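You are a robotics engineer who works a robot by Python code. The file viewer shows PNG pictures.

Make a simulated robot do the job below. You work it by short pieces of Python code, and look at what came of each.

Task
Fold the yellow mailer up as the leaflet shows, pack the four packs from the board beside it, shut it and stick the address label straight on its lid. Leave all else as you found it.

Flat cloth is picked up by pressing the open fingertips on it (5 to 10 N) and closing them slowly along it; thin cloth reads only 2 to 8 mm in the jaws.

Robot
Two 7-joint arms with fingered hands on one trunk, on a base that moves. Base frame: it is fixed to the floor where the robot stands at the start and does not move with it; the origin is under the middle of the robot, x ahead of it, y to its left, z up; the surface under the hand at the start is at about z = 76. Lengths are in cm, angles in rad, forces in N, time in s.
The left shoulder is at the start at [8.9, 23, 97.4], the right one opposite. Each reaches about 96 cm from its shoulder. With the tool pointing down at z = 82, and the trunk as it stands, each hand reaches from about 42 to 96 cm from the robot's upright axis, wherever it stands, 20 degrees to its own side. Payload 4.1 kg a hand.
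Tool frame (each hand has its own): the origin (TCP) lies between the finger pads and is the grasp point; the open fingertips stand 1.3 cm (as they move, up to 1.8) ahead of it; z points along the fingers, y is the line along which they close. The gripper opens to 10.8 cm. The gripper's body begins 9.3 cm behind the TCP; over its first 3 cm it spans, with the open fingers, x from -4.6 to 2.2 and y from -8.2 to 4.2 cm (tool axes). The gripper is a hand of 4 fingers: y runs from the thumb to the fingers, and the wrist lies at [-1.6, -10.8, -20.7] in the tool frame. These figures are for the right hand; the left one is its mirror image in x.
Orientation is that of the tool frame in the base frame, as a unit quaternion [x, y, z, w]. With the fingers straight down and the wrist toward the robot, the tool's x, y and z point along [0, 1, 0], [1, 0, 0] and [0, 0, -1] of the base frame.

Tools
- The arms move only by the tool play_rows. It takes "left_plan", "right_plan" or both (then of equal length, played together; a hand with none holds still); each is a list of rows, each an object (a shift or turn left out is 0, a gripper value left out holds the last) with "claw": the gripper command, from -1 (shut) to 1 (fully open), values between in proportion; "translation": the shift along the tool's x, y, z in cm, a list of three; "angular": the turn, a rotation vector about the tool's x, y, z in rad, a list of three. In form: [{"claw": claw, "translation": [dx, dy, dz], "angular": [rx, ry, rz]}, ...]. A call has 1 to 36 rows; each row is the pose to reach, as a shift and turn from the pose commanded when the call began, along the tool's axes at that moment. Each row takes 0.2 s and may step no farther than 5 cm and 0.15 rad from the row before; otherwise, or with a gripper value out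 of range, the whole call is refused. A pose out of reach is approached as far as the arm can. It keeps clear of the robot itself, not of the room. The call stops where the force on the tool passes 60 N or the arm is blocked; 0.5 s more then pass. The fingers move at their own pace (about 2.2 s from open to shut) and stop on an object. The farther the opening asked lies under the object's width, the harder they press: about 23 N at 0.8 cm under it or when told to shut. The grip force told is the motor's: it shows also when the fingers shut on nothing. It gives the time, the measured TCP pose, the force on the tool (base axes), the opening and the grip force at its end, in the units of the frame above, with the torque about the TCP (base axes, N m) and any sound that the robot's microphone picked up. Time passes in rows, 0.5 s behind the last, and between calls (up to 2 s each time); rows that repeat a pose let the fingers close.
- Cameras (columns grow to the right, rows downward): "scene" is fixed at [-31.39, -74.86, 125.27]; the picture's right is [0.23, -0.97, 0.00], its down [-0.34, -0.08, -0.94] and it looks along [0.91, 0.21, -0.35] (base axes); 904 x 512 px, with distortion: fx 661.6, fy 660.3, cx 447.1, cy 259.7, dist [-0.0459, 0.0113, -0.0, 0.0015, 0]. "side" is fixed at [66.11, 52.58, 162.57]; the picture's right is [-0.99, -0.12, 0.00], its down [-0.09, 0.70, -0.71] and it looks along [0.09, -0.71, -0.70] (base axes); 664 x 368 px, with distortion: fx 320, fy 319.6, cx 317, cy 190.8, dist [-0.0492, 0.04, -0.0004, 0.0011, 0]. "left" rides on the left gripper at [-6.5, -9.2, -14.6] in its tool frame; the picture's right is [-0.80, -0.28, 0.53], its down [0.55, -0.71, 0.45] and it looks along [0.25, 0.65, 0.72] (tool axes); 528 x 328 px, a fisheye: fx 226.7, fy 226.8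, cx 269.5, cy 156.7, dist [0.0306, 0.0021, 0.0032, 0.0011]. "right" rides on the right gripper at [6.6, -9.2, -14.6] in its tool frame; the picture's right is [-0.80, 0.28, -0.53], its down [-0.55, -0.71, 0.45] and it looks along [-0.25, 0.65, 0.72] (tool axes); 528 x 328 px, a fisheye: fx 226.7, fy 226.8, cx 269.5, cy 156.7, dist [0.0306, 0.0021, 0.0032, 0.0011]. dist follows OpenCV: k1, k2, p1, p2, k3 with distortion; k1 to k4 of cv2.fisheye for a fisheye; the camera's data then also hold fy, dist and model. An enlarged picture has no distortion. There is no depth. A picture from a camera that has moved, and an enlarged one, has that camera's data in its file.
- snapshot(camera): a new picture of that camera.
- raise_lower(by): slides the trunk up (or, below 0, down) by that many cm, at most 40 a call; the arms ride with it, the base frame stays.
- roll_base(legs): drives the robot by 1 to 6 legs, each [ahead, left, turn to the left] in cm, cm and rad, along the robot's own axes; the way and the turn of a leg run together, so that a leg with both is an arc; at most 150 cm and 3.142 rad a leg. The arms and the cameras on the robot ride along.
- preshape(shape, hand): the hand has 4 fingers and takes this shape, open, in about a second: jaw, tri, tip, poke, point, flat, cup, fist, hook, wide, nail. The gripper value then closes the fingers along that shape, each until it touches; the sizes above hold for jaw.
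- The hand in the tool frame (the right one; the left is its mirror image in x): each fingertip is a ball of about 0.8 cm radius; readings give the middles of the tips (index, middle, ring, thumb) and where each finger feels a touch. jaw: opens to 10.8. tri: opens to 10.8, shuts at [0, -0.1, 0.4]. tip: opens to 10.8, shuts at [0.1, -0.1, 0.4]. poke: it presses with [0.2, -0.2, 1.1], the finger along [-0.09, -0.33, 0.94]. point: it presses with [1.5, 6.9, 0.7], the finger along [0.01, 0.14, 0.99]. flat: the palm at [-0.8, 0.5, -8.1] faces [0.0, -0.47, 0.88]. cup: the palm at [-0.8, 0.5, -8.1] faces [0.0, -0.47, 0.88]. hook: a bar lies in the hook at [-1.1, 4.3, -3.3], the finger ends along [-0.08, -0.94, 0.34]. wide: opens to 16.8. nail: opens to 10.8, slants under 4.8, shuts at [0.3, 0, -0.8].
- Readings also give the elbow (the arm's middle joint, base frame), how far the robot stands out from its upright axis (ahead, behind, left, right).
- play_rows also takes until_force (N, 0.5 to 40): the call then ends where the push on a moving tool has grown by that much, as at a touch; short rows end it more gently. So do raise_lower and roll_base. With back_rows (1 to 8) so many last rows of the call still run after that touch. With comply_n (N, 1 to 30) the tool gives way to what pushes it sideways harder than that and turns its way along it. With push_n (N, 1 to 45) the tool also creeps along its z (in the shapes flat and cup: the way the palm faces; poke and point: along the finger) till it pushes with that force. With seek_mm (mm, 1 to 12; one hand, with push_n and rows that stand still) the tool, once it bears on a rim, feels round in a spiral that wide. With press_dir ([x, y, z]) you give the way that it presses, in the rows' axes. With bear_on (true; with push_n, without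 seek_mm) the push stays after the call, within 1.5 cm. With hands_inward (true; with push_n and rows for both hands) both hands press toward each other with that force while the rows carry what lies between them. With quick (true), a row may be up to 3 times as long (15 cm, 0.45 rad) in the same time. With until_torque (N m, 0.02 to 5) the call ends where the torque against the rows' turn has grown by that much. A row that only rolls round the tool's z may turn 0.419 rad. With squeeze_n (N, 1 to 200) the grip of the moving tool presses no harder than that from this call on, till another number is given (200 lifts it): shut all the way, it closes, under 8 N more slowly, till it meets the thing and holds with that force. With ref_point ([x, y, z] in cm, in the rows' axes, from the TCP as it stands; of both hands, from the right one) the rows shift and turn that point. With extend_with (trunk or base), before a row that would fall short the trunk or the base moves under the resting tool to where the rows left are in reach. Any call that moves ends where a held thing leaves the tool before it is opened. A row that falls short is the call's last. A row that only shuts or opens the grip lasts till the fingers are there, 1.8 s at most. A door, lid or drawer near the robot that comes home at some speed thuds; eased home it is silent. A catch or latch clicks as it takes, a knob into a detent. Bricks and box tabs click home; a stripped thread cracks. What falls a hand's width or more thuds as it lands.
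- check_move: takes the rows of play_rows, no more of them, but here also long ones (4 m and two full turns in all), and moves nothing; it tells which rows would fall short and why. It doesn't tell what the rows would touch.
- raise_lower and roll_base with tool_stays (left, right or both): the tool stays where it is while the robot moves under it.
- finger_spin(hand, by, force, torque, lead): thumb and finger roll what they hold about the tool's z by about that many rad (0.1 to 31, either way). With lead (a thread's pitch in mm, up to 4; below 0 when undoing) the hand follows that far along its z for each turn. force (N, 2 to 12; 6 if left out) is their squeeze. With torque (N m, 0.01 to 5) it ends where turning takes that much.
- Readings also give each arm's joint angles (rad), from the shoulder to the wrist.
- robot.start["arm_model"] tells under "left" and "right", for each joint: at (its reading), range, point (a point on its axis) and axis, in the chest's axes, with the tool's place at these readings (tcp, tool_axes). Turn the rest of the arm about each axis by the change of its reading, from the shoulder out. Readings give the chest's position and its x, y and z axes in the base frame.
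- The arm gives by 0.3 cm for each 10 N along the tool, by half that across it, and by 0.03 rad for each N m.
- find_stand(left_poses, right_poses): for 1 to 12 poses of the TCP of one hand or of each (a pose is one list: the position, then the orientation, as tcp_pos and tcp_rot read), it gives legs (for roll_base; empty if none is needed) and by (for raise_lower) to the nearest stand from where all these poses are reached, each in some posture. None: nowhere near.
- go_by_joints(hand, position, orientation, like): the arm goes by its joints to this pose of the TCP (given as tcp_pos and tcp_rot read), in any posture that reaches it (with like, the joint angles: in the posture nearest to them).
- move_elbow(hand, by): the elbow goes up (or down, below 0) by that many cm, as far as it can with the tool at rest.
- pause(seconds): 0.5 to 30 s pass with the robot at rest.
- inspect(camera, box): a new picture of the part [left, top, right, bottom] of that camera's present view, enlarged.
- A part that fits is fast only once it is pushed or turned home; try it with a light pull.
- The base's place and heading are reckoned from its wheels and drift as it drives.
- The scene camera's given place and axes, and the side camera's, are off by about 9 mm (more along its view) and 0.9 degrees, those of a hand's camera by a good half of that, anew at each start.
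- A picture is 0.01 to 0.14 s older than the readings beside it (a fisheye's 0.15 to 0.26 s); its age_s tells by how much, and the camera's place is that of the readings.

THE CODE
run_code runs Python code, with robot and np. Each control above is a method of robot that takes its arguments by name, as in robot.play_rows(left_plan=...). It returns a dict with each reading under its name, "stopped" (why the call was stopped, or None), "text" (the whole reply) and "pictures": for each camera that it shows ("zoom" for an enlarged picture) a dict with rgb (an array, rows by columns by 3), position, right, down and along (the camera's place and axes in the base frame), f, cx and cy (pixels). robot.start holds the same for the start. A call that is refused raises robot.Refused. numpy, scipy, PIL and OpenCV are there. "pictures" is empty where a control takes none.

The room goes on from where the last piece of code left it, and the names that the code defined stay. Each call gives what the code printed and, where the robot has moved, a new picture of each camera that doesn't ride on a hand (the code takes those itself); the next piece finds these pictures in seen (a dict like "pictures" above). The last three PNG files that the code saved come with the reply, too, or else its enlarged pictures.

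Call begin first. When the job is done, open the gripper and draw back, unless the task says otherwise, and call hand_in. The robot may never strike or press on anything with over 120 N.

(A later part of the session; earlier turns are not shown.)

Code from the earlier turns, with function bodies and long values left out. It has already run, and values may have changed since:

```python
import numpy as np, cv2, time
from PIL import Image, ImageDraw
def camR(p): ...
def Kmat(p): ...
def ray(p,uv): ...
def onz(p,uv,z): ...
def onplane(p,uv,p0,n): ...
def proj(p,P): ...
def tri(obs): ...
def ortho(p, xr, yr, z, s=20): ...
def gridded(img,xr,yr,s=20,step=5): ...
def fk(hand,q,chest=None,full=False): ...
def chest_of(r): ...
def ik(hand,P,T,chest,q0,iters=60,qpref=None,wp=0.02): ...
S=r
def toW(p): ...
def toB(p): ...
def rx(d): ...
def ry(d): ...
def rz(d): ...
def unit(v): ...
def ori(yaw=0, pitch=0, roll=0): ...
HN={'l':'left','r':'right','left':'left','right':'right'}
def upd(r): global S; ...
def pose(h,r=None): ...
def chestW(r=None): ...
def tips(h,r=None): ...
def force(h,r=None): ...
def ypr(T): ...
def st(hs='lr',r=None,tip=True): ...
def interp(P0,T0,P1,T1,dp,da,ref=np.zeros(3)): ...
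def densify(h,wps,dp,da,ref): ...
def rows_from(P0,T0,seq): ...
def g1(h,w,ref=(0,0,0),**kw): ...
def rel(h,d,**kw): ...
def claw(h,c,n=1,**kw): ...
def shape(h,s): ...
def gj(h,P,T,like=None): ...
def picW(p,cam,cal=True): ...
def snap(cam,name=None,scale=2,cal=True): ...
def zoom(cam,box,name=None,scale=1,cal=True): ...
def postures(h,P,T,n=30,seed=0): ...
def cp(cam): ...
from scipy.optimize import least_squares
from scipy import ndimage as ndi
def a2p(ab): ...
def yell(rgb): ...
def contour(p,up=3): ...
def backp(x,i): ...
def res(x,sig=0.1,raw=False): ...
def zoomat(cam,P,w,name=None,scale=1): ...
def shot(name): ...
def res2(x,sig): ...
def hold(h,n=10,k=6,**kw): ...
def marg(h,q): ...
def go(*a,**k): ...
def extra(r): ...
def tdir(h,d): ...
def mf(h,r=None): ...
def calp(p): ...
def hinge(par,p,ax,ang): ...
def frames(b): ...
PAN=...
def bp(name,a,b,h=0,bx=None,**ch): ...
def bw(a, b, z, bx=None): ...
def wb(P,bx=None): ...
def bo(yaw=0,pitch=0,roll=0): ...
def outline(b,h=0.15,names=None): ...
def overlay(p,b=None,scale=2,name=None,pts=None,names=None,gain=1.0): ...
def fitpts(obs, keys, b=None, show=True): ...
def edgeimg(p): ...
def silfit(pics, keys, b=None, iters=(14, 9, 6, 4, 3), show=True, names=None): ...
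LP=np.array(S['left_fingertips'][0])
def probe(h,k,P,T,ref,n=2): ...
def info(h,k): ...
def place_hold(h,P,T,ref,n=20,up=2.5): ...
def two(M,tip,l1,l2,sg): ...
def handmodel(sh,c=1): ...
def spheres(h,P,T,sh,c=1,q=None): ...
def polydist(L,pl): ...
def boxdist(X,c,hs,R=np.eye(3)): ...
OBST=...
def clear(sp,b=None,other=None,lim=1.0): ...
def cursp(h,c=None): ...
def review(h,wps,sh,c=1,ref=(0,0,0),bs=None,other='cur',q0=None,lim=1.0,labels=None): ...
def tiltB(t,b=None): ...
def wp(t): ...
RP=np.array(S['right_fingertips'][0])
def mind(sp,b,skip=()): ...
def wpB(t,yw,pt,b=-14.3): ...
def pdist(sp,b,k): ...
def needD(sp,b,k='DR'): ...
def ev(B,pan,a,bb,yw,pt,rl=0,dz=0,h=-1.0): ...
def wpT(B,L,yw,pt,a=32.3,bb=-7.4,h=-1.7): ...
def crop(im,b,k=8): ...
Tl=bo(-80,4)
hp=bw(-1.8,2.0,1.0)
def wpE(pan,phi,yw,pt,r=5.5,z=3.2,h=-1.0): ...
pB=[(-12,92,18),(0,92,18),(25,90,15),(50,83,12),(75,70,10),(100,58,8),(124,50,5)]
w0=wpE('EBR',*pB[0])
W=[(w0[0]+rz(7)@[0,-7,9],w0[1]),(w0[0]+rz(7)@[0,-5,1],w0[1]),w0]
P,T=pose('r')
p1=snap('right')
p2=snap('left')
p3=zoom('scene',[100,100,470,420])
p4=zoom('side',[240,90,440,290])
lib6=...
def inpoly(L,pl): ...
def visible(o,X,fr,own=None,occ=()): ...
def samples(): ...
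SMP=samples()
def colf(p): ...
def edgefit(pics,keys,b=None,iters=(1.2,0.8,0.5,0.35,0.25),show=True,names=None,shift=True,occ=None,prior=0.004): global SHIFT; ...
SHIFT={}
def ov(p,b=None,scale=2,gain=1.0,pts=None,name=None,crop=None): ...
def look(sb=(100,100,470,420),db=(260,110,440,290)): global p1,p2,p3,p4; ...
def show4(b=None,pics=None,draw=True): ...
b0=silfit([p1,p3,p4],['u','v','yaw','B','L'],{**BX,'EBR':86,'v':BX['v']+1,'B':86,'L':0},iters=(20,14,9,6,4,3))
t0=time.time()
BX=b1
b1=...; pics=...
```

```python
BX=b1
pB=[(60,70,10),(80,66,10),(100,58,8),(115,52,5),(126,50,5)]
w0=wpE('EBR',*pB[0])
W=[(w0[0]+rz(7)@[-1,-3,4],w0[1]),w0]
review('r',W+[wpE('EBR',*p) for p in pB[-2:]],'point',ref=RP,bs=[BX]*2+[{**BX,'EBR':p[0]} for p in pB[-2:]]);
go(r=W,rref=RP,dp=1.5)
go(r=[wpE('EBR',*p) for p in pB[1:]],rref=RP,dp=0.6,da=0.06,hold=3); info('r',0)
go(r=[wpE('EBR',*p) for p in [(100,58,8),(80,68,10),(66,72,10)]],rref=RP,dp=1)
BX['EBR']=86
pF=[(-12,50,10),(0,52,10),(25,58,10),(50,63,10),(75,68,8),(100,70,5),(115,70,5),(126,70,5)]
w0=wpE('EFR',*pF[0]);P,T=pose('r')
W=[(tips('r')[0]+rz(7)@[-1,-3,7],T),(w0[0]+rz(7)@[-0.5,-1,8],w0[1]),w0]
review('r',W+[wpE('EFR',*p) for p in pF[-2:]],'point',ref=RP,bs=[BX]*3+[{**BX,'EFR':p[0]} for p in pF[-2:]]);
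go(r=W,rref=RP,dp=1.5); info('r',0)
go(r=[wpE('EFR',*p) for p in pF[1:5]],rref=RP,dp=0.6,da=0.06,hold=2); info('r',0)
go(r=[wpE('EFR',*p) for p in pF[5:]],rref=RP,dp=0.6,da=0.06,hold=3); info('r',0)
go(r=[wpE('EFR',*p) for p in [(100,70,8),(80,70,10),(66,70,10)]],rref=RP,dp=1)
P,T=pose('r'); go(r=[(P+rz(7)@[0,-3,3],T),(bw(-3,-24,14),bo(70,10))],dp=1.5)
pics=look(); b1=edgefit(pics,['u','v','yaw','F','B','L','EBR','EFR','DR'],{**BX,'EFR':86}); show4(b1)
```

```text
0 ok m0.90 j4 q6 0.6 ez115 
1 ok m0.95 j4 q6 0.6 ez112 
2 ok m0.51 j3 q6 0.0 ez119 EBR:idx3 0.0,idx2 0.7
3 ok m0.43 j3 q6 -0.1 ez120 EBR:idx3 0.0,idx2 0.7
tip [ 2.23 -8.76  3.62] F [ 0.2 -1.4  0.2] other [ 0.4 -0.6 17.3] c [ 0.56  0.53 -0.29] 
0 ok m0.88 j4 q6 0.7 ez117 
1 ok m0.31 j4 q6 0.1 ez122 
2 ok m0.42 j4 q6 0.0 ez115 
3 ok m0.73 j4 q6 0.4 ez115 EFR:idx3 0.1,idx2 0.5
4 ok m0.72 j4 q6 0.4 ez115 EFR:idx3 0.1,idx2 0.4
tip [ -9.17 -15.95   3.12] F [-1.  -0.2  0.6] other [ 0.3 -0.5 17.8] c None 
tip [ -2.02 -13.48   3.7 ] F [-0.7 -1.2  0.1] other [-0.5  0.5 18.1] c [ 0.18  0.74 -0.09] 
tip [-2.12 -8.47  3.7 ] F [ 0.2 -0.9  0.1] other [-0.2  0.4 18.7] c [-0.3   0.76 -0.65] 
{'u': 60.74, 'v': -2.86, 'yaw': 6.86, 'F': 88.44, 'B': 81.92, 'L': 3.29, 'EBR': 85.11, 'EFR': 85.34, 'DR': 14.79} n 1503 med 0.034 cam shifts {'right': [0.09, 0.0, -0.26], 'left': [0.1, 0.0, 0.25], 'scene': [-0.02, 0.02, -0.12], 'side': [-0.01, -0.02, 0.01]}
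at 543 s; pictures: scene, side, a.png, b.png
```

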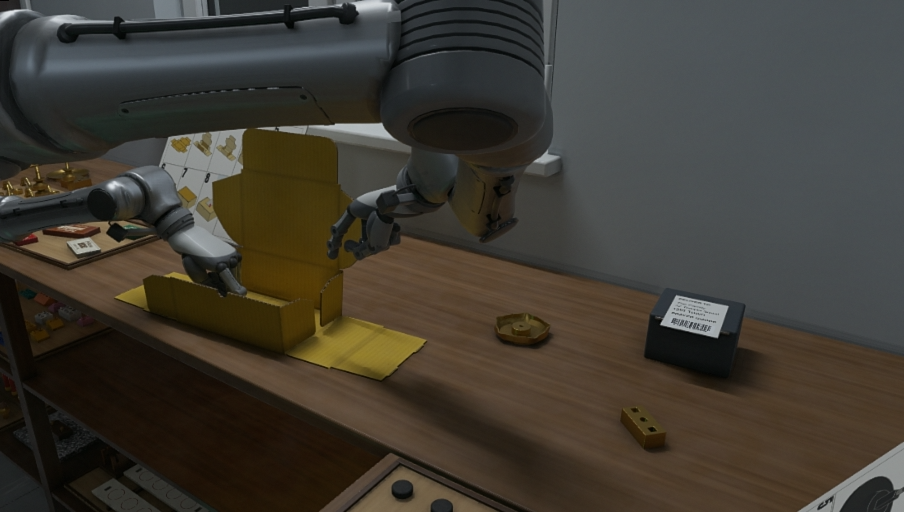

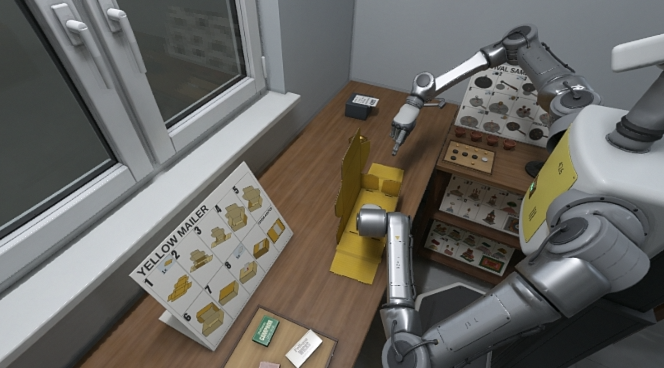

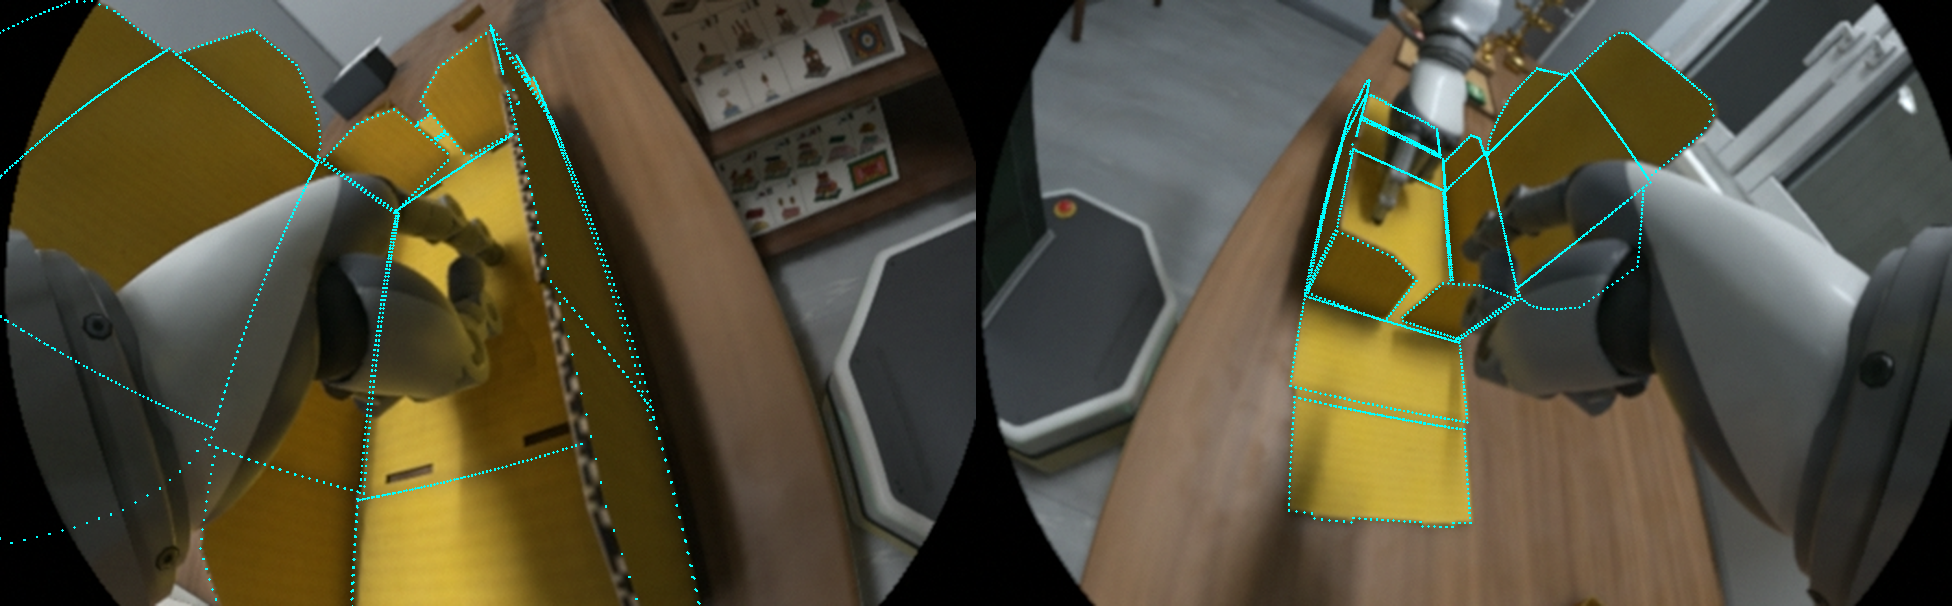

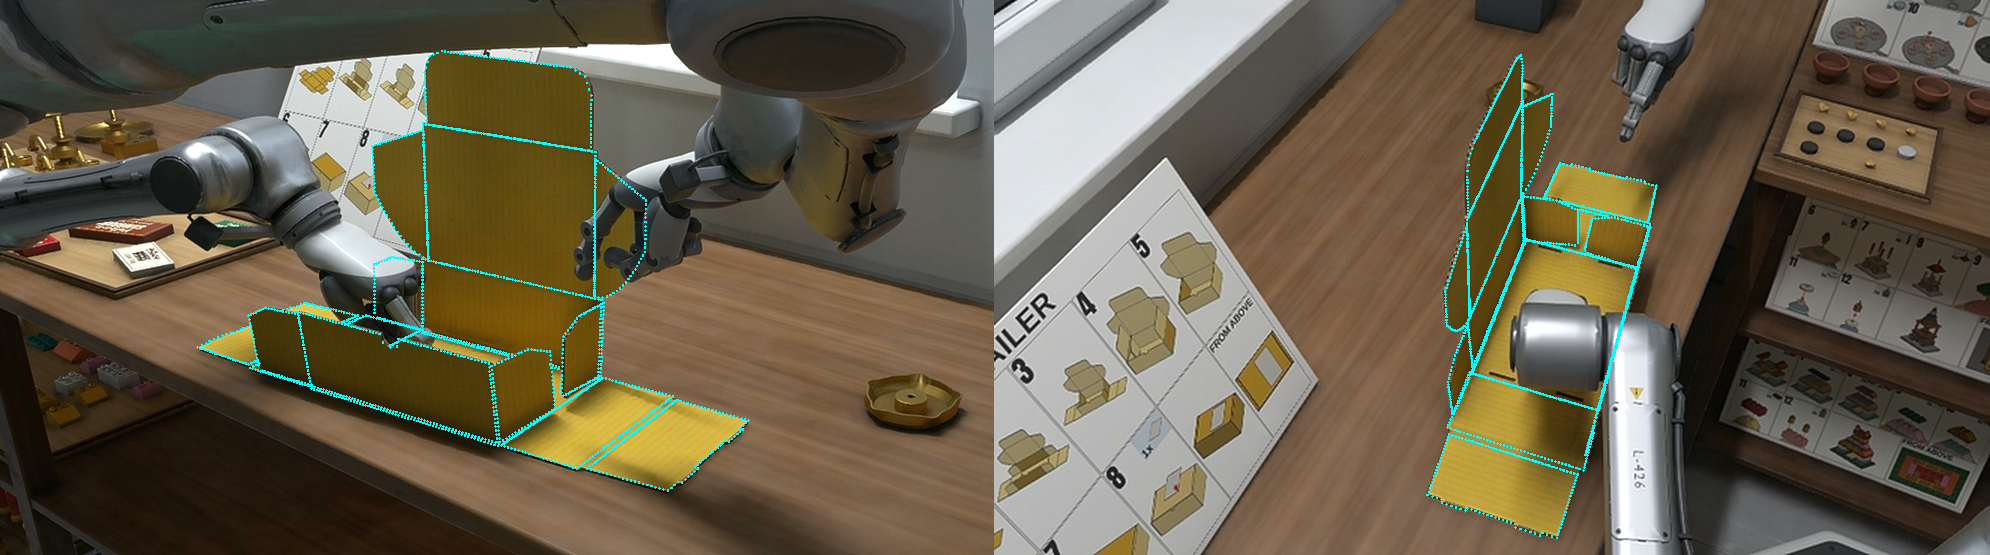

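```python
BX=b1
def unhold(h,up=2.5):
    upd(robot.play_rows(**{HN[h]+'_plan':[{}]*6},push_n=2,press_dir=tdir(h,[0,0,-1])))
    rel(h,[0,0,up],dp=0.8)
def place_hold(h,P,T,ref,n=20,up=2.0):
    g1(h,(np.array(P)+[0,0,up],T),ref,dp=2)
    g1(h,(np.array(P)+[0,0,-0.8],T),ref,dp=0.4,until_force=2)
    hold(h,n,12,press_dir=tdir(h,[0,0,-1])); print('hold',wb(tips(h)[0]),force(h).round(1))
unhold('l')
go(l=[(bw(-2,4,12),bo(-80,4)),(bw(-2,24,14),bo(-75,10))],lref=LP,dp=2)
Tr=bo(80,0); hp=bw(-1.5,-0.3,1.0)
W=[(bw(-2,-8,14),bo(75,3)),(hp+[0,0,9],Tr),(hp+[0,0,2],Tr),(hp,Tr)]
review('r',W,'point',ref=RP,lim=1.5)
go(r=W[:2],rref=RP,dp=2)
place_hold('r',hp,Tr,RP,18); st('r',tip=False)
pics=look(); b1=edgefit(pics,['u','v','yaw','F','B','L'],BX); show4(b1)
```

```text
0 ok m0.67 j4 q6 0.6 ez121 
1 ok m0.74 j4 q6 0.6 ez119 
2 ok m0.82 j4 q6 0.5 ez114 
3 ok m0.86 j3 q6 0.5 ez112 base:idx3 -0.1 | EFR:th1 0.9,th2 1.2 | table:idx3 0.2
hold [-1.43 -0.1   0.71] [-0.5 -4.6 17. ]
r P [ 60.44 -10.15  76.48] ypr [87.1  2.2  0.2] F [-0.5 -4.6 17. ] w 0.0 gf 0.0 point q [ 1.28  0.96 -1.85  1.68 -0.83  0.4   1.91] elb [ 48. -46. 114.]
   >> None ['left_mean force: [-0.28, -0.13, 0.1]', 'right_mean force: [-2.13, -5.04, 15.34]', 'right_touch: [[1.64, 7.32, 0.5], -, -, -]']
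{'u': 60.7, 'v': -2.73, 'yaw': 6.84, 'F': 88.37, 'B': 81.69, 'L': 3.12} n 1457 med 0.031 cam shifts {'right': [0.25, -0.1, -0.18], 'left': [-0.14, 0.08, 0.19], 'scene': [-0.05, -0.02, -0.1], 'side': [0.04, 0.02, 0.02]}
at 559 s; pictures: scene, side, a.png, b.png
```

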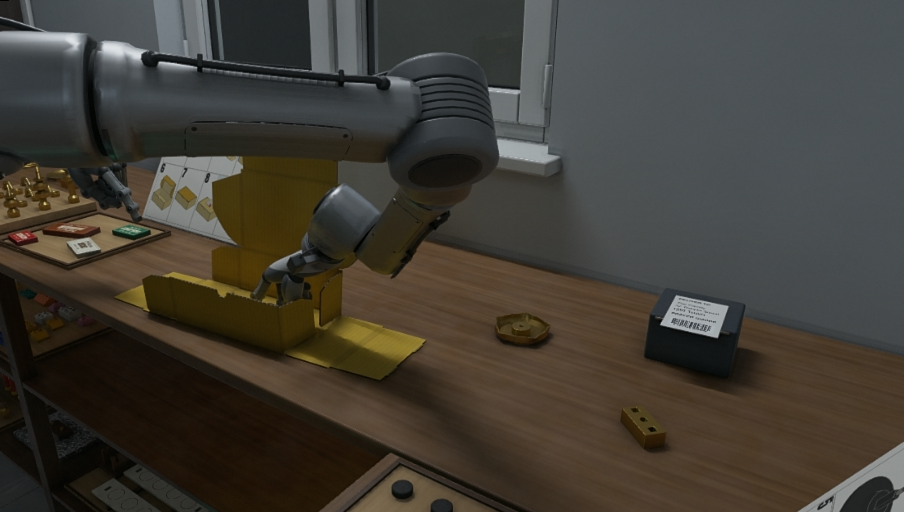

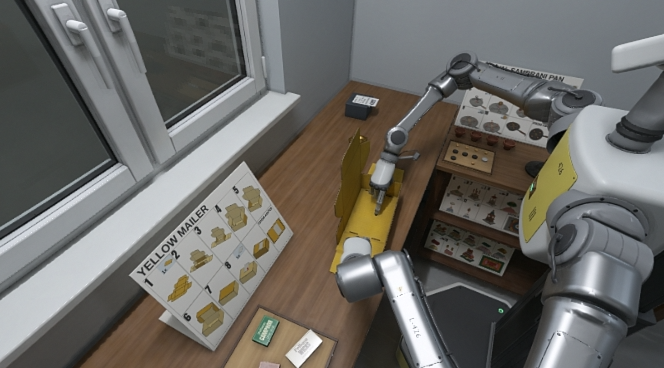

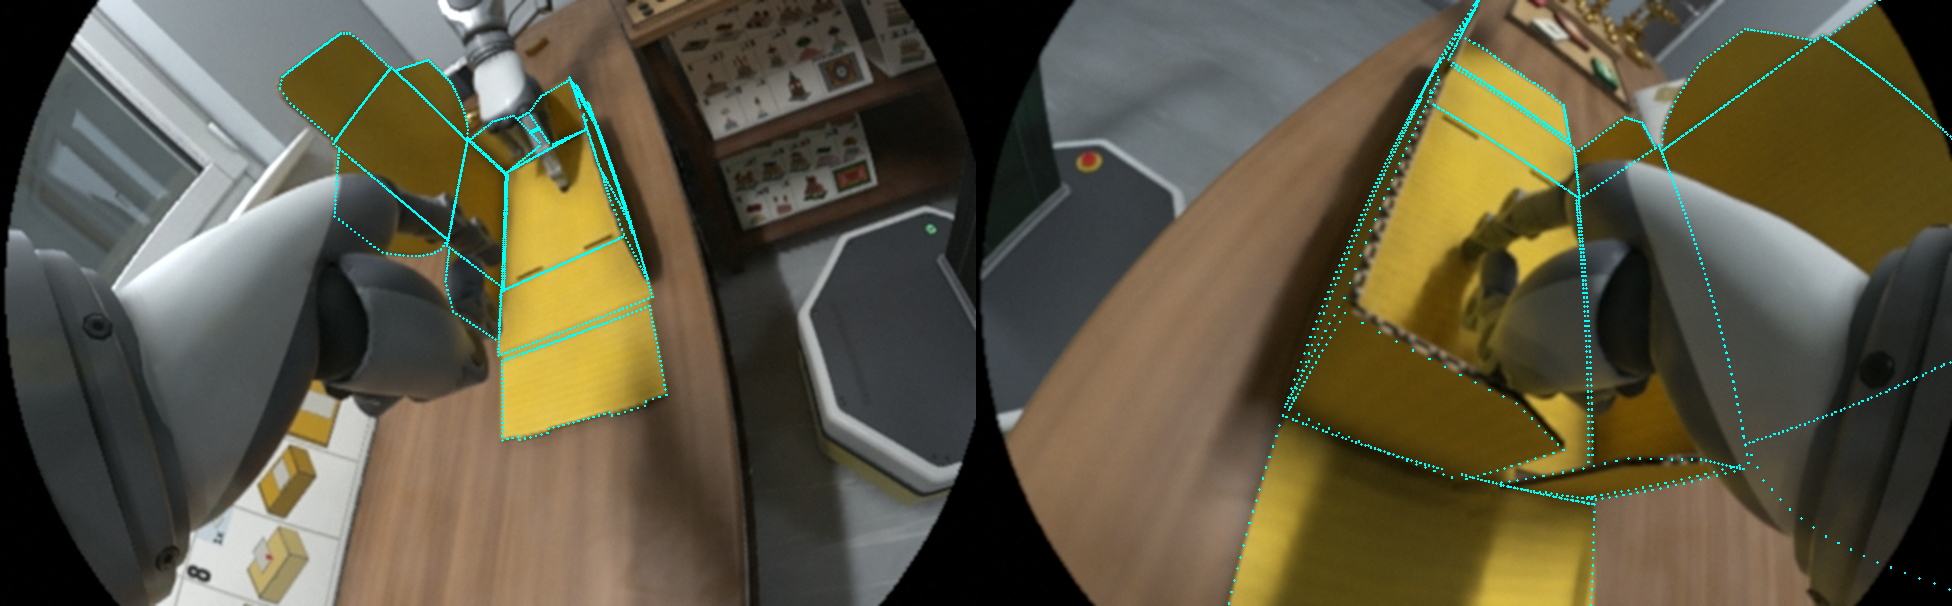

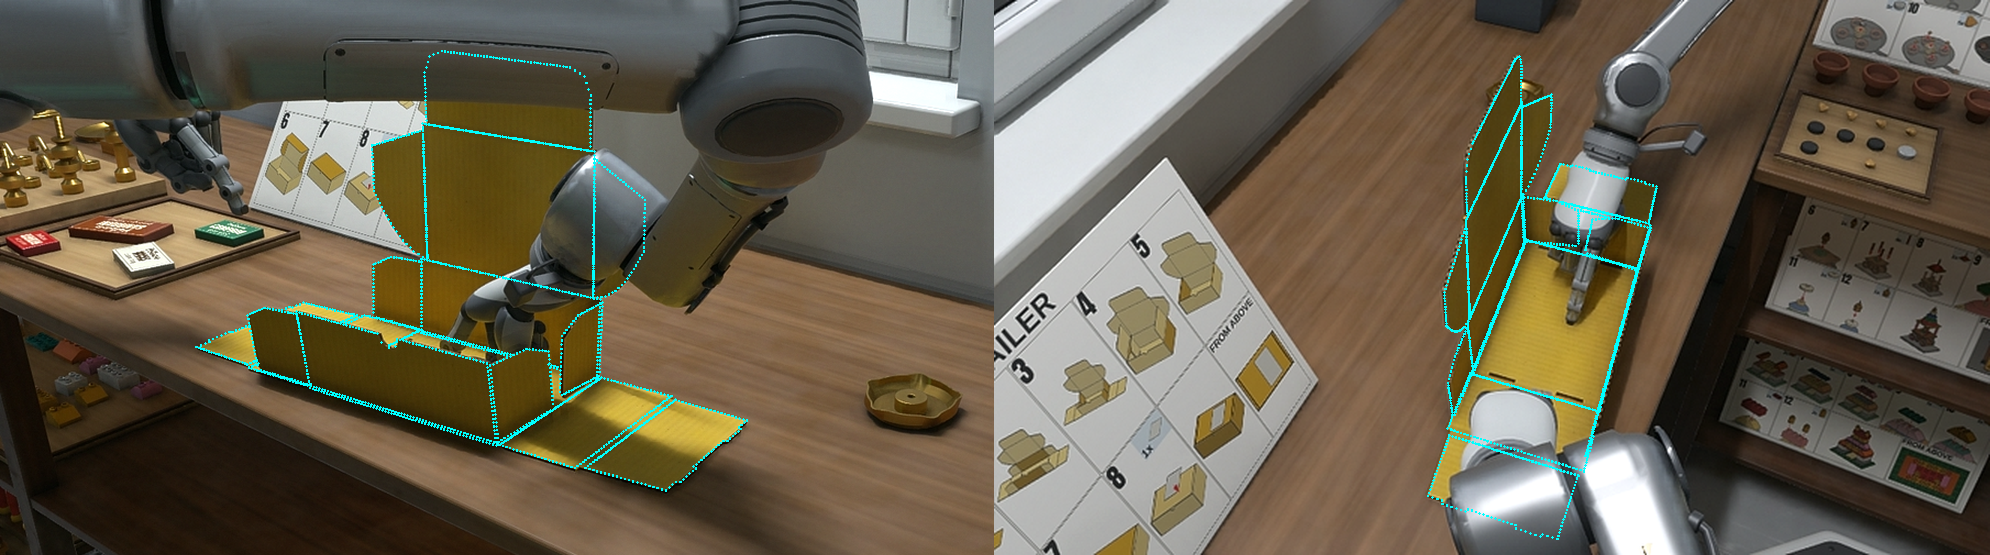

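```python
BX=b1
OBST['board']=((64,53,77.5),(14,14,2)); OBST['brass']=((68,95,84),(22,28,9))
upd(robot.move_elbow(hand='left',by=10)); st('l',tip=False)
pB=[(-12,95,15),(0,95,15),(25,92,14),(50,85,12),(75,70,10),(100,58,8),(115,52,5),(126,50,5)]
w0=wpE('EBL',*pB[0])
W=[(w0[0]+rz(7)@[0,7,9],w0[1]),(w0[0]+rz(7)@[0,5,1],w0[1])]
qq=review('l',W+[wpE('EBL',*p) for p in pB],'point',ref=LP,bs=[BX]*2+[{**BX,'EBL':max(0,p[0])} for p in pB],labels=['a','b']+[p[0] for p in pB]);
pF=[(-12,58,10),(0,60,10),(25,62,10),(50,65,10),(75,68,8),(100,70,5),(115,70,5),(126,70,5)]
review('l',[wpE('EFL',*p) for p in pF],'point',ref=LP,bs=[{**BX,'EBL':85,'EFL':max(0,p[0])} for p in pF],labels=[p[0] for p in pF],q0=qq);
go(l=W+[wpE('EBL',*p) for p in pB]+[wpE('EFL',*p) for p in pF],lref=LP,check=True);
```

```text
l P [54.68 27.39 88.84] ypr [-68.5  10.1  -0.2] F [-0.3  0.1 -0.3] w 10.37 gf 0.0 point q [ 0.49  1.55 -0.74  2.34  1.74 -0.59 -0.47] elb [ 25.  61. 117.]
   >> None ['right_touch: [[1.76, 7.18, 0.51], -, -, -]']
a ok m0.76 j6 q6 -1.2 ez104 
b ok m0.78 j6 q6 -1.2 ez99 
-12 ok m0.82 j6 q6 -1.2 ez97 EBL:idx2 0.8,idx3 0.9
0 ok m0.83 j6 q6 -1.2 ez97 EBL:idx2 -0.3,idx3 -0.2
25 ok m0.75 j4 q6 -1.1 ez97 EBL:idx3 0.0,idx2 0.2
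50 ok m0.55 j4 q6 -1.0 ez97 EBL:idx3 0.0,idx2 0.4
75 ok m0.33 j4 q6 -0.9 ez95 EBL:idx3 0.0,idx2 0.5
100 ok m0.23 j4 q6 -1.0 ez91 EBL:idx3 0.0,idx2 0.7
115 ok m0.21 j4 q6 -1.2 ez90 EBL:idx3 0.0,idx2 0.7
126 ok m0.22 j4 q6 -1.2 ez90 EBL:idx3 0.0,idx2 0.7
-12 ok m0.03 j4 q6 -0.6 ez103 
0 ok m0.07 j4 q6 -0.6 ez105 EFL:idx3 0.0,idx2 0.3
25 ok m0.13 j4 q6 -0.5 ez106 EFL:idx3 0.0,idx2 0.5
50 ok m0.19 j4 q6 -0.4 ez108 EFL:idx3 0.0,idx2 0.7
75 ok m0.22 j4 q6 -0.5 ez109 EFL:idx3 0.0,idx2 0.7
100 ok m0.23 j4 q6 -0.5 ez109 EFL:idx3 0.0,idx2 0.5
115 ok m0.23 j4 q6 -0.6 ez107 EFL:idx3 0.0,idx2 0.4
126 ok m0.23 j4 q6 -0.6 ez106 EFL:idx3 0.0,idx2 0.4
every row is in reach
left fingertips at the last pose, as now bent (base frame): [[56.0, -15.1, 79.6], [57.7, -7.0, 85.1], [59.2, -6.5, 85.7], [56.0, -11.6, 82.2]]
at 561 s; pictures: scene, side
```

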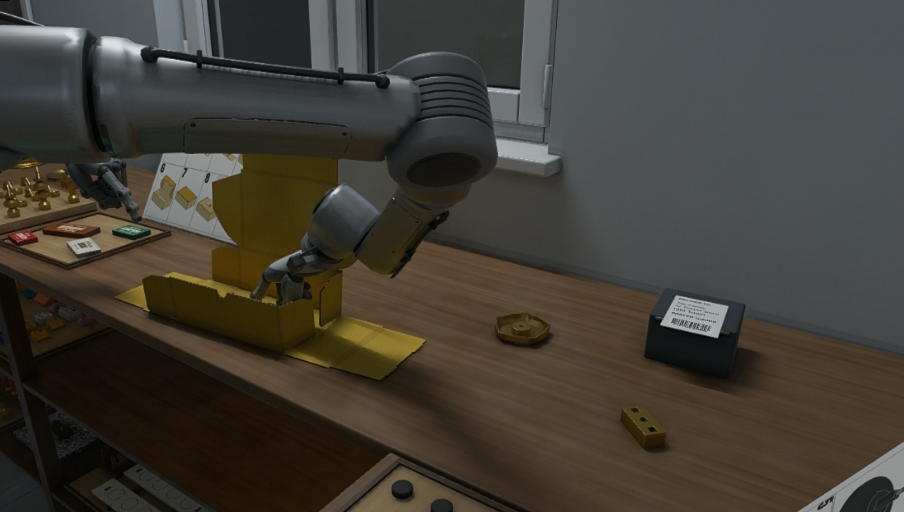

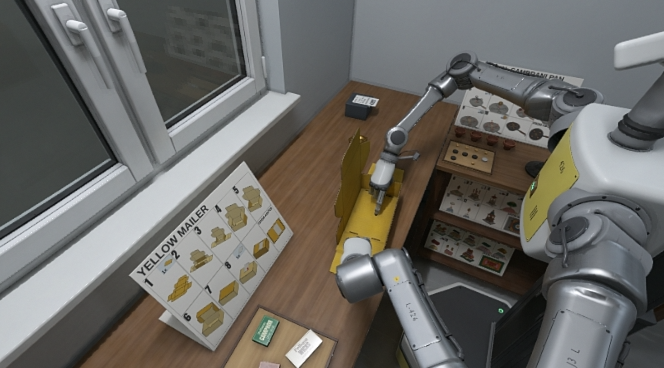

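```python
go(l=W+[w0],lref=LP,dp=1.5); info('l',0); print(clear(cursp('l'),lim=2))
go(l=[wpE('EBL',*p) for p in pB[1:5]],lref=LP,dp=0.6,da=0.06,hold=2); info('l',0); print(toW(S['left_elbow']))
go(l=[wpE('EBL',*p) for p in pB[5:]],lref=LP,dp=0.6,da=0.06,hold=3); info('l',0); print(toW(S['left_elbow']))
go(l=[wpE('EBL',*p) for p in [(100,58,8),(80,68,10),(66,72,10)]],lref=LP,dp=1)
BX['EBL']=85
pF=[(-12,70,10),(0,70,10),(25,70,10),(50,70,10),(75,72,8),(100,72,5),(115,72,5),(126,72,5)]
w0=wpE('EFL',*pF[0]);P,T=pose('l')
W=[(tips('l')[0]+rz(7)@[-1,3,7],T),(w0[0]+rz(7)@[-0.5,1,8],w0[1]),w0]
review('l',W+[wpE('EFL',*p) for p in pF[1:2]+pF[-1:]],'point',ref=LP,bs=[BX]*3+[{**BX,'EFL':p[0]} for p in pF[1:2]+pF[-1:]]);
go(l=W,lref=LP,dp=1.5); info('l',0)
go(l=[wpE('EFL',*p) for p in pF[1:5]],lref=LP,dp=0.6,da=0.06,hold=2); info('l',0)
go(l=[wpE('EFL',*p) for p in pF[5:]],lref=LP,dp=0.6,da=0.06,hold=3); info('l',0)
go(l=[wpE('EFL',*p) for p in [(100,72,8),(80,72,10),(66,72,10)]],lref=LP,dp=1)
P,T=pose('l'); go(l=[(P+rz(7)@[0,3,3],T),(bw(0,26,12),bo(-85,5))],dp=1.5)
pics=look(); b1=edgefit(pics,['u','v','yaw','F','B','L','EBL','EFL'],{**BX,'EFL':85}); show4(b1); st('l',tip=False)
```

```text
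tip [ 9.77 16.1   2.97] F [-1.1 -0.5  0. ] other [-0.4 -2.6 18.6] c None 
EBL:idx2 0.8,idx3 0.9
tip [ 2.63 13.07  4.08] F [ 0.2  1.  -0.1] other [-1.1 -1.9 18.1] c [-0.18 -0.84 -0.54] 
[ 31.26  55.55 101.5 ]
tip [2.75 8.46 4.12] F [-0.3  1.2  0.4] other [-1.1 -1.4 17.8] c [ 0.6  -0.47 -0.15] 
[31.67 49.72 93.12]
0 ok m0.23 j4 q6 -0.7 ez108 
1 NO m0.11 j4 q6 -1.7 ez81 
2 ok m0.05 j4 q6 -1.5 ez81 
3 ok m0.07 j4 q6 -1.3 ez84 EFL:idx3 0.1,idx2 0.2
4 ok m0.24 j4 q6 -1.3 ez86 EFL:idx3 0.0,idx2 0.4
tip [-9.17 16.25  3.28] F [-0.4  0.4  0.4] other [-1.  -1.2 18.7] c None 
tip [-2.13 13.27  3.51] F [-0.1  0.8 -0. ] other [-0.9 -1.2 18.2] c [ 0.65 -0.63 -0.59] 
tip [-2.33  8.38  3.54] F [ 0.3  0.9 -0. ] other [-0.7 -1.9 18. ] c [-0.22 -0.77  0.27] 
{'u': 60.71, 'v': -2.76, 'yaw': 6.87, 'F': 88.27, 'B': 86.8, 'L': 0.98, 'EBL': 88.18, 'EFL': 85.77} n 1356 med 0.039 cam shifts {'right': [0.08, -0.19, -0.04], 'left': [-0.09, -0.03, 0.19], 'scene': [-0.02, -0.0, -0.13], 'side': [0.02, 0.04, 0.05]}
l P [57.79 23.03 88.04] ypr [-78.1   5.   -0.2] F [-0.2  0.5  0.4] w 10.38 gf 0.2 point q [ 1.81  1.34 -2.49  2.08  0.08  0.3   1.1 ] elb [ 38.  53. 131.]
   >> None ['right_touch: [[1.68, 7.2, 0.52], -, -, -]']
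at 592 s; pictures: scene, side, a.png, b.png
```

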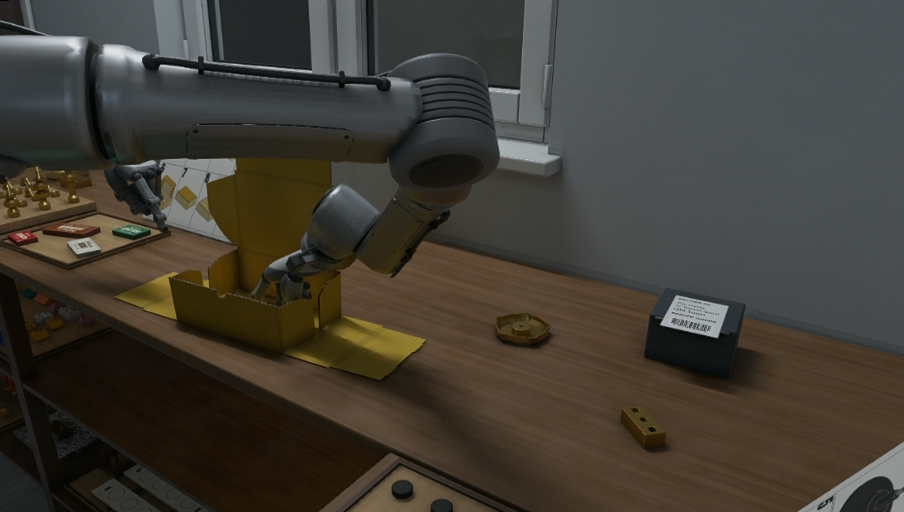

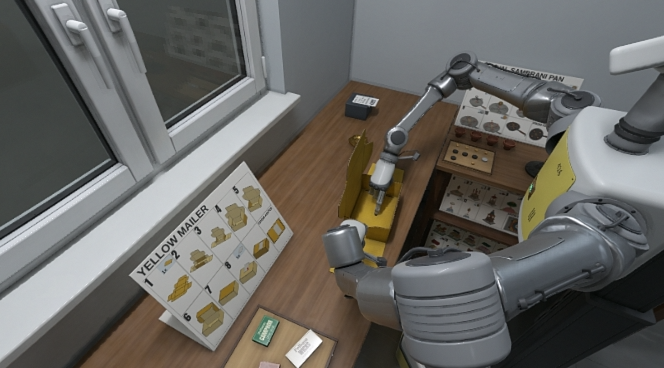

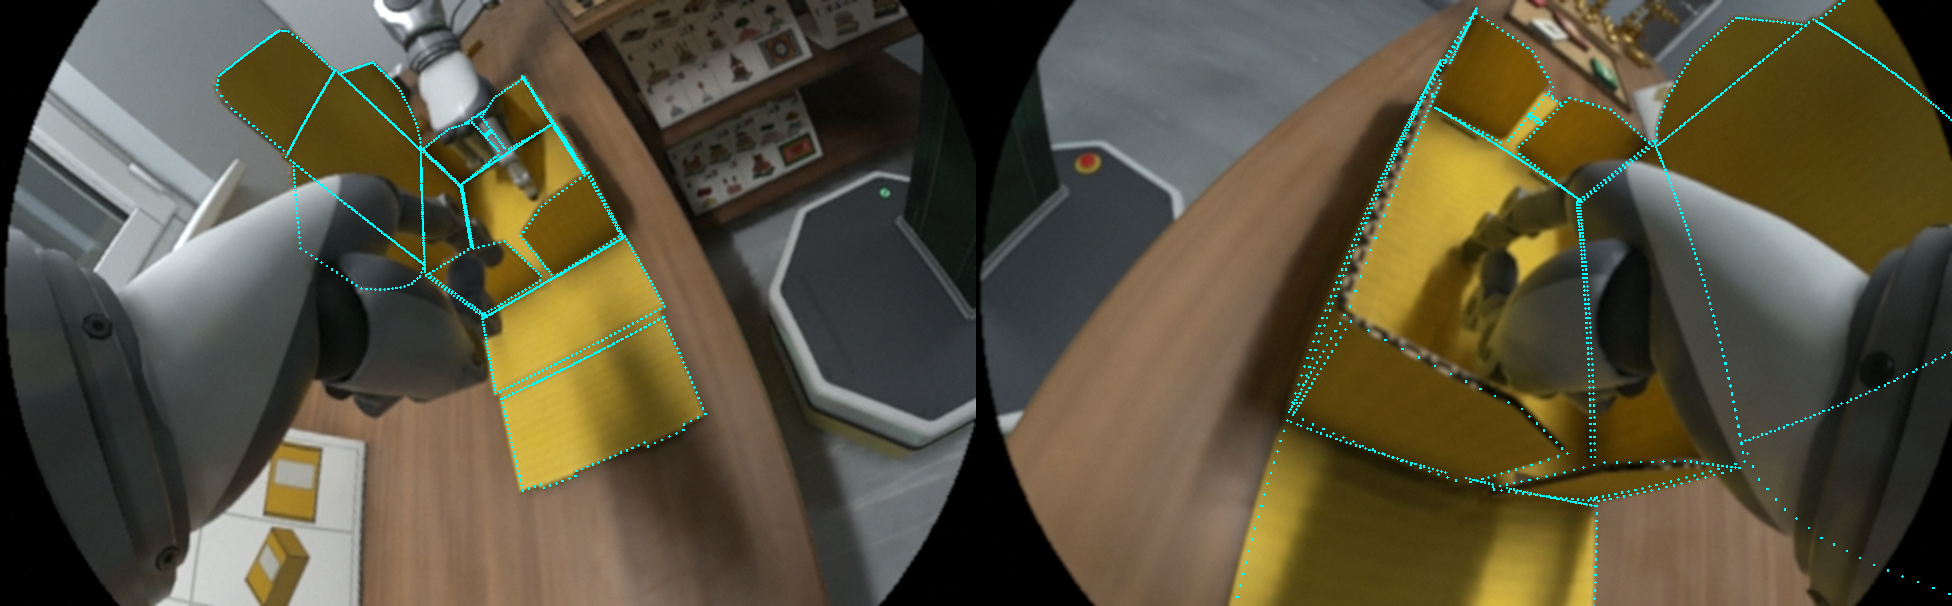

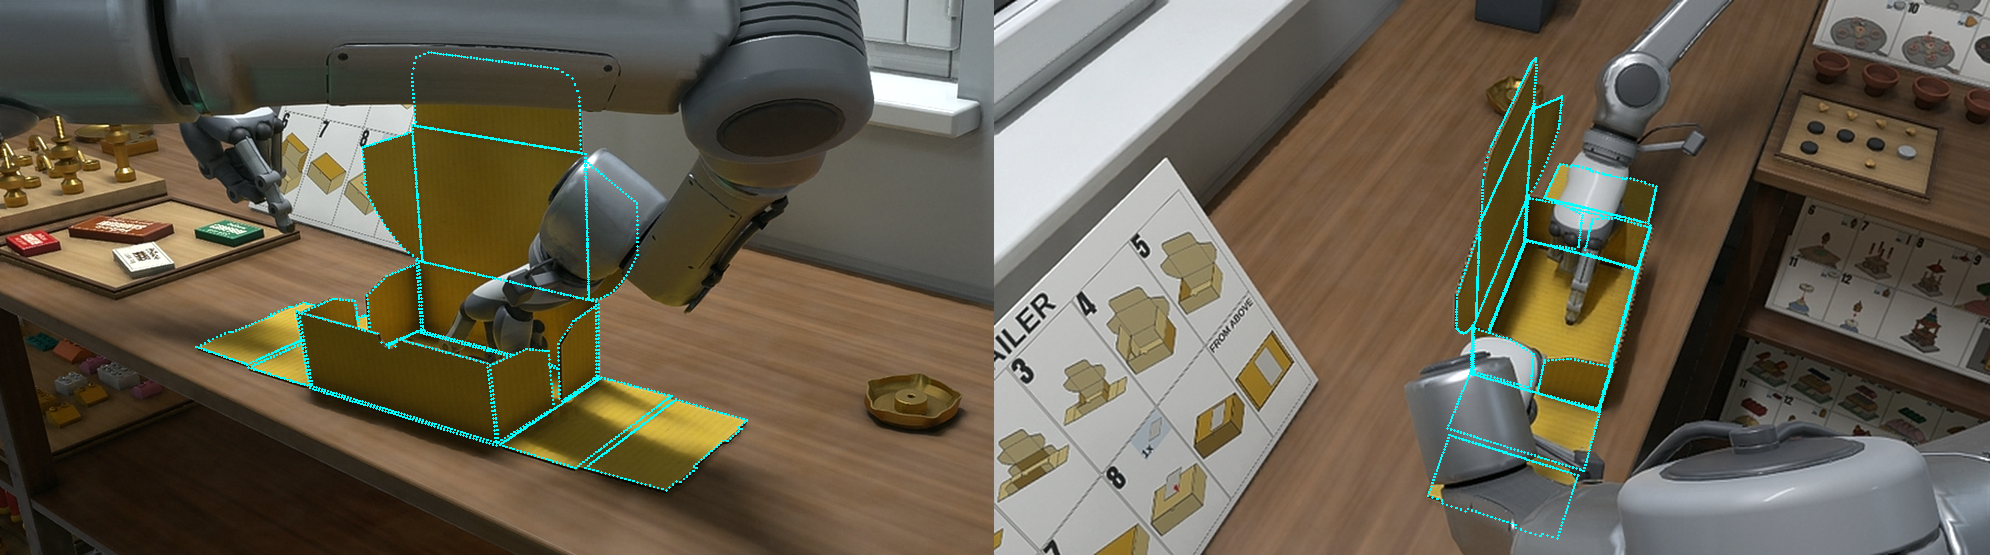

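```python
BX=b1
hold('r',22,8,press_dir=tdir('r',[0,0,-1]))
shape('l','nail'); claw('l',-0.3); upd(robot.pause(seconds=1)); LT=np.array(S['left_fingertips'][3]); print(S['left_fingertips'])
T=bo(-112,7,-10)
W=[(bw(0,29,6),T),(bw(0,28.8,1.6),T)]
review('l',W,'nail',-0.3,ref=LT,lim=1.5)
go(l=W,lref=LT,dp=1.5); print(clear(cursp('l',-0.3),lim=2.5))
go(l=(bw(0,28.8,0.3),T),lref=LT,dp=0.15,until_force=1.5)
def nail_in(h,fw,n=9,f=3.2):
    dn=tdir(h,[0,0,-1])
    upd(robot.play_rows(**{HN[h]+'_plan':[{}]*6},push_n=2,press_dir=dn)); info(h,3)
    for i in range(n):
        rel(h,fw*0.22,hold=3,push_n=2,press_dir=dn); info(h,3)
        if mf(h)@fw<-f: return True
    return False
fw=rz(BX['yaw'])@np.array([0,-1.,0])
print(nail_in('l',fw)); st('l')
snap('left','a.png'); zoomat('side',bw(0,27,1),24,'b.png',1.6);
```

```text
[[-0.15, 2.61, -0.81], [0.93, -0.37, -5.06], [2.72, -0.75, -6.0], [0.09, -2.68, -0.86]]
0 ok m0.60 j3 q6 0.9 ez118 
1 ok m0.76 j3 q6 0.9 ez113 IL:idx3 0.9,th3 1.1 | table:th3 0.8,idx3 1.2
IL:idx3 0.9,th3 1.1 | table:th3 0.8,idx3 1.2
tip [-0.13 28.84  0.74] F [0.3 0.3 1.5] other [-1.  -0.4 22.4] c [ 0.17 -0.51 -0.77] 
tip [ 0.04 28.84  0.76] F [-0.4  1.1  3.2] other [-0.9 -0.3 22.5] c [ 0.26 -0.73 -0.78] 
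tip [ 0.11 28.44  0.78] F [-0.3  0.3  0.8] other [-1.6 -0.4 22.5] c [-0.02 -0.38 -0.85] 
tip [ 0.07 28.21  0.81] F [-0.   1.2  3.1] other [-0.6 -0.1 22.5] c [ 0.18 -0.65 -0.91] 
tip [ 0.21 28.    0.81] F [0.  0.8 1.7] other [-0.7 -0.6 22.8] c [ 0.   -0.6  -0.72] 
tip [ 0.09 27.89  0.76] F [-0.9  2.9  3.5] other [-1.  -0.1 22.4] c [ 0.04 -0.57 -0.83] 
tip [ 0.04 27.91  0.91] F [-2.1  5.3  2.7] other [-0.9 -0.3 22.8] c [ 0.09 -0.62 -0.73] 
True
l P [56.45 22.17 76.46] ypr [-105.1    7.1  -10.1] F [-1.3  5.8  2.5] w 3.86 gf 0.2 nail q [ 1.38  1.07 -2.16  1.6  -0.27  0.82  1.15] elb [ 46.  49. 118.]
   tips [[55.85, 19.75, 77.6], [58.44, 22.66, 81.19], [60.42, 22.64, 81.75], [57.41, 24.96, 76.99]]
   >> None ['left_mean force: [-0.17, 5.67, 2.69]', 'left_touch: [-, -, -, [0.47, -2.36, -0.18]]', 'right_mean force: [-0.98, 0.02, 22.76]', 'right_touch: [[1.75, 7.09, 0.62], -, -, -]']
at 610 s; pictures: scene, side, a.png, b.png
```

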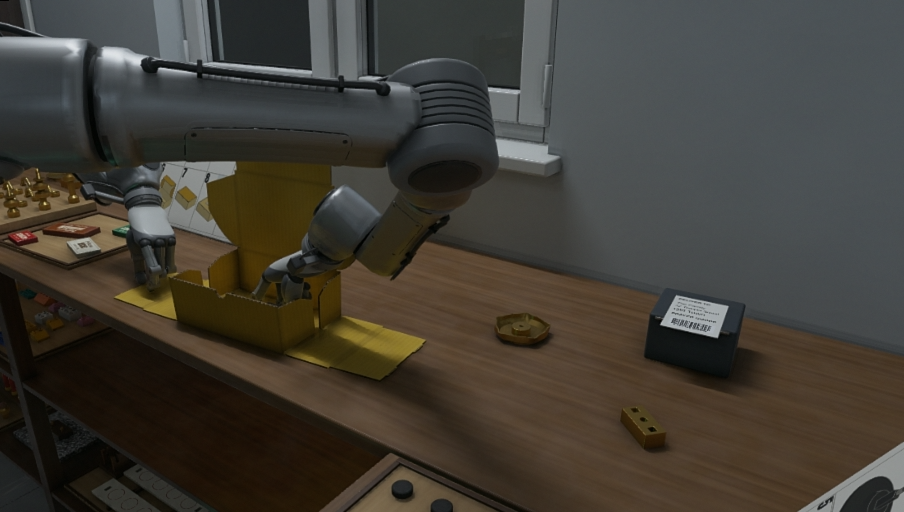

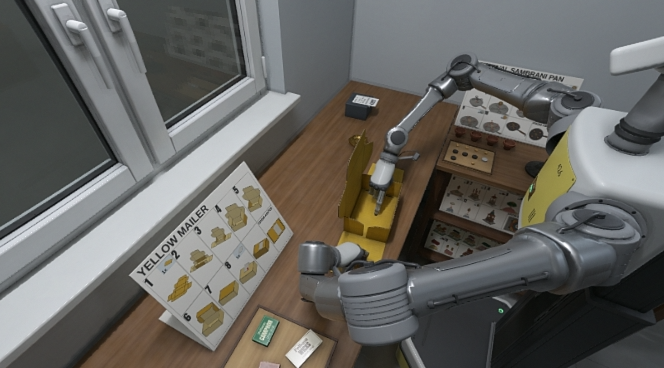

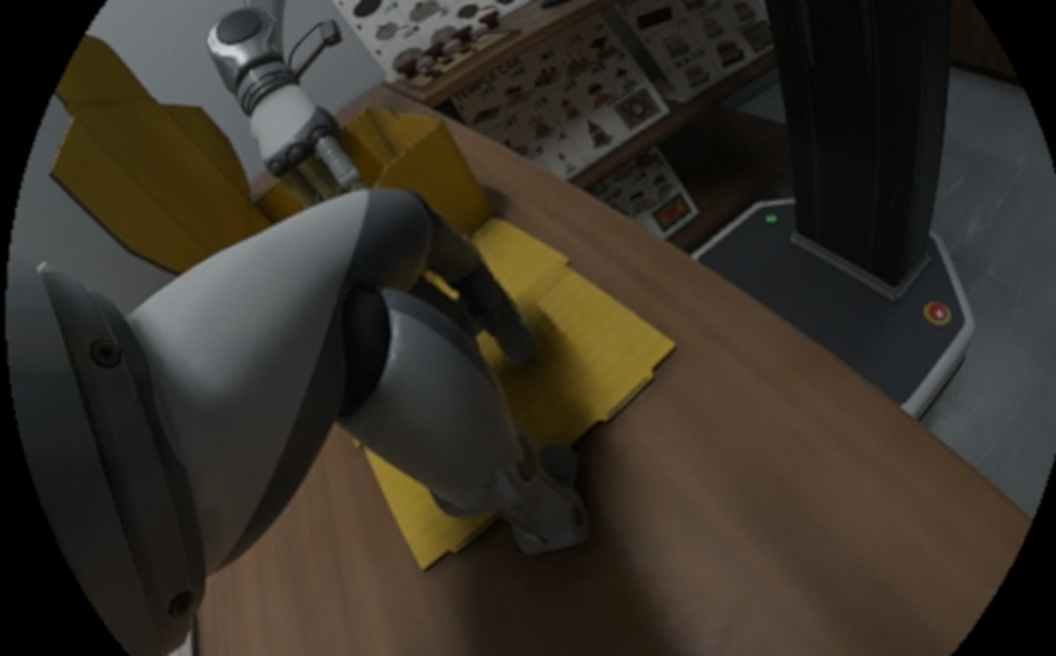

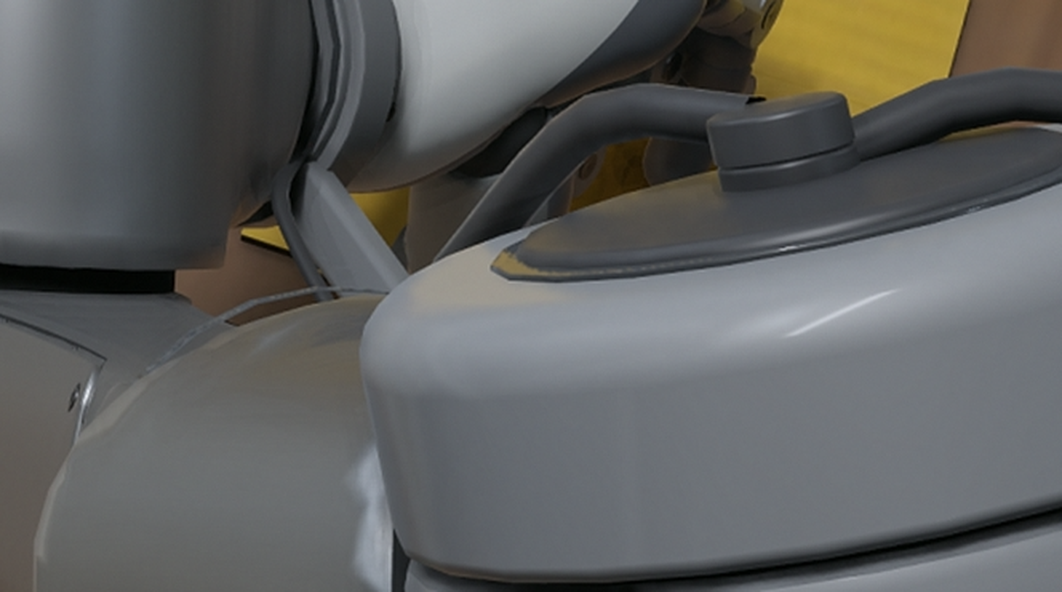

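```python
def nail_lift(h,sb,steps,f=4.5):
    for dz in steps:
        t=wb(tips(h)[3]); e=np.array([abs(t[1])-0.6-11.33,t[2]-0.75]); th=np.arctan2(max(e[1],0),e[0])
        al=rz(BX['yaw'])@np.array([0,-sb*np.cos(th),-np.sin(th)]); n=rz(BX['yaw'])@np.array([0,-sb*np.sin(th),np.cos(th)])
        rel(h,n*dz+al*0.02,dp=dz/3+1e-3,hold=2,push_n=f,press_dir=tdir(h,al)); info(h,3)
        F=-mf(h); print('   th %.0f perp %.1f along %.1f'%(np.degrees(th),F@n,F@al))
        if F@al<0.4*f: return False
    return True
print(nail_lift('l',1,[0.3,0.3,0.4,0.5,0.6,0.8]))
zoomat('scene',bw(0,20,3),26,'a.png',1.3); snap('left','b.png');
```

```text
tip [ 0.18 27.94  0.82] F [-0.1  5.7  0.2] other [-1.  -0.7 22.9] c [-0.02 -0.7  -0.54] 
   th 1 perp -0.1 along 5.6
tip [ 0.17 28.02  1.45] F [-0.9  5.9  0.2] other [-1.  -1.5 22.2] c [ 0.06 -0.68 -0.71] 
   th 0 perp -0.2 along 6.0
tip [ 0.01 27.91  1.8 ] F [0.8 4.6 0.1] other [-1.2 -2.8 23.2] c [ 0.04 -0.6  -0.69] 
   th 2 perp 0.1 along 4.5
tip [ 0.02 27.87  2.28] F [0.6 3.3 0.1] other [-1.2 -2.  22.2] c [ 0.   -0.63 -0.75] 
   th 4 perp 0.1 along 3.2
tip [ 0.04 27.89  2.86] F [0.1 3.9 0.2] other [-1.5 -2.  22.9] c [ 0.15 -0.72 -0.68] 
   th 5 perp 0.2 along 3.8
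tip [ 0.12 27.65  3.71] F [-1.3  4.2  0.6] other [-0.7 -1.3 22.8] c [ 0.14 -0.7  -0.76] 
   th 8 perp 0.0 along 4.3
True
at 617 s; pictures: scene, side, a.png, b.png
```

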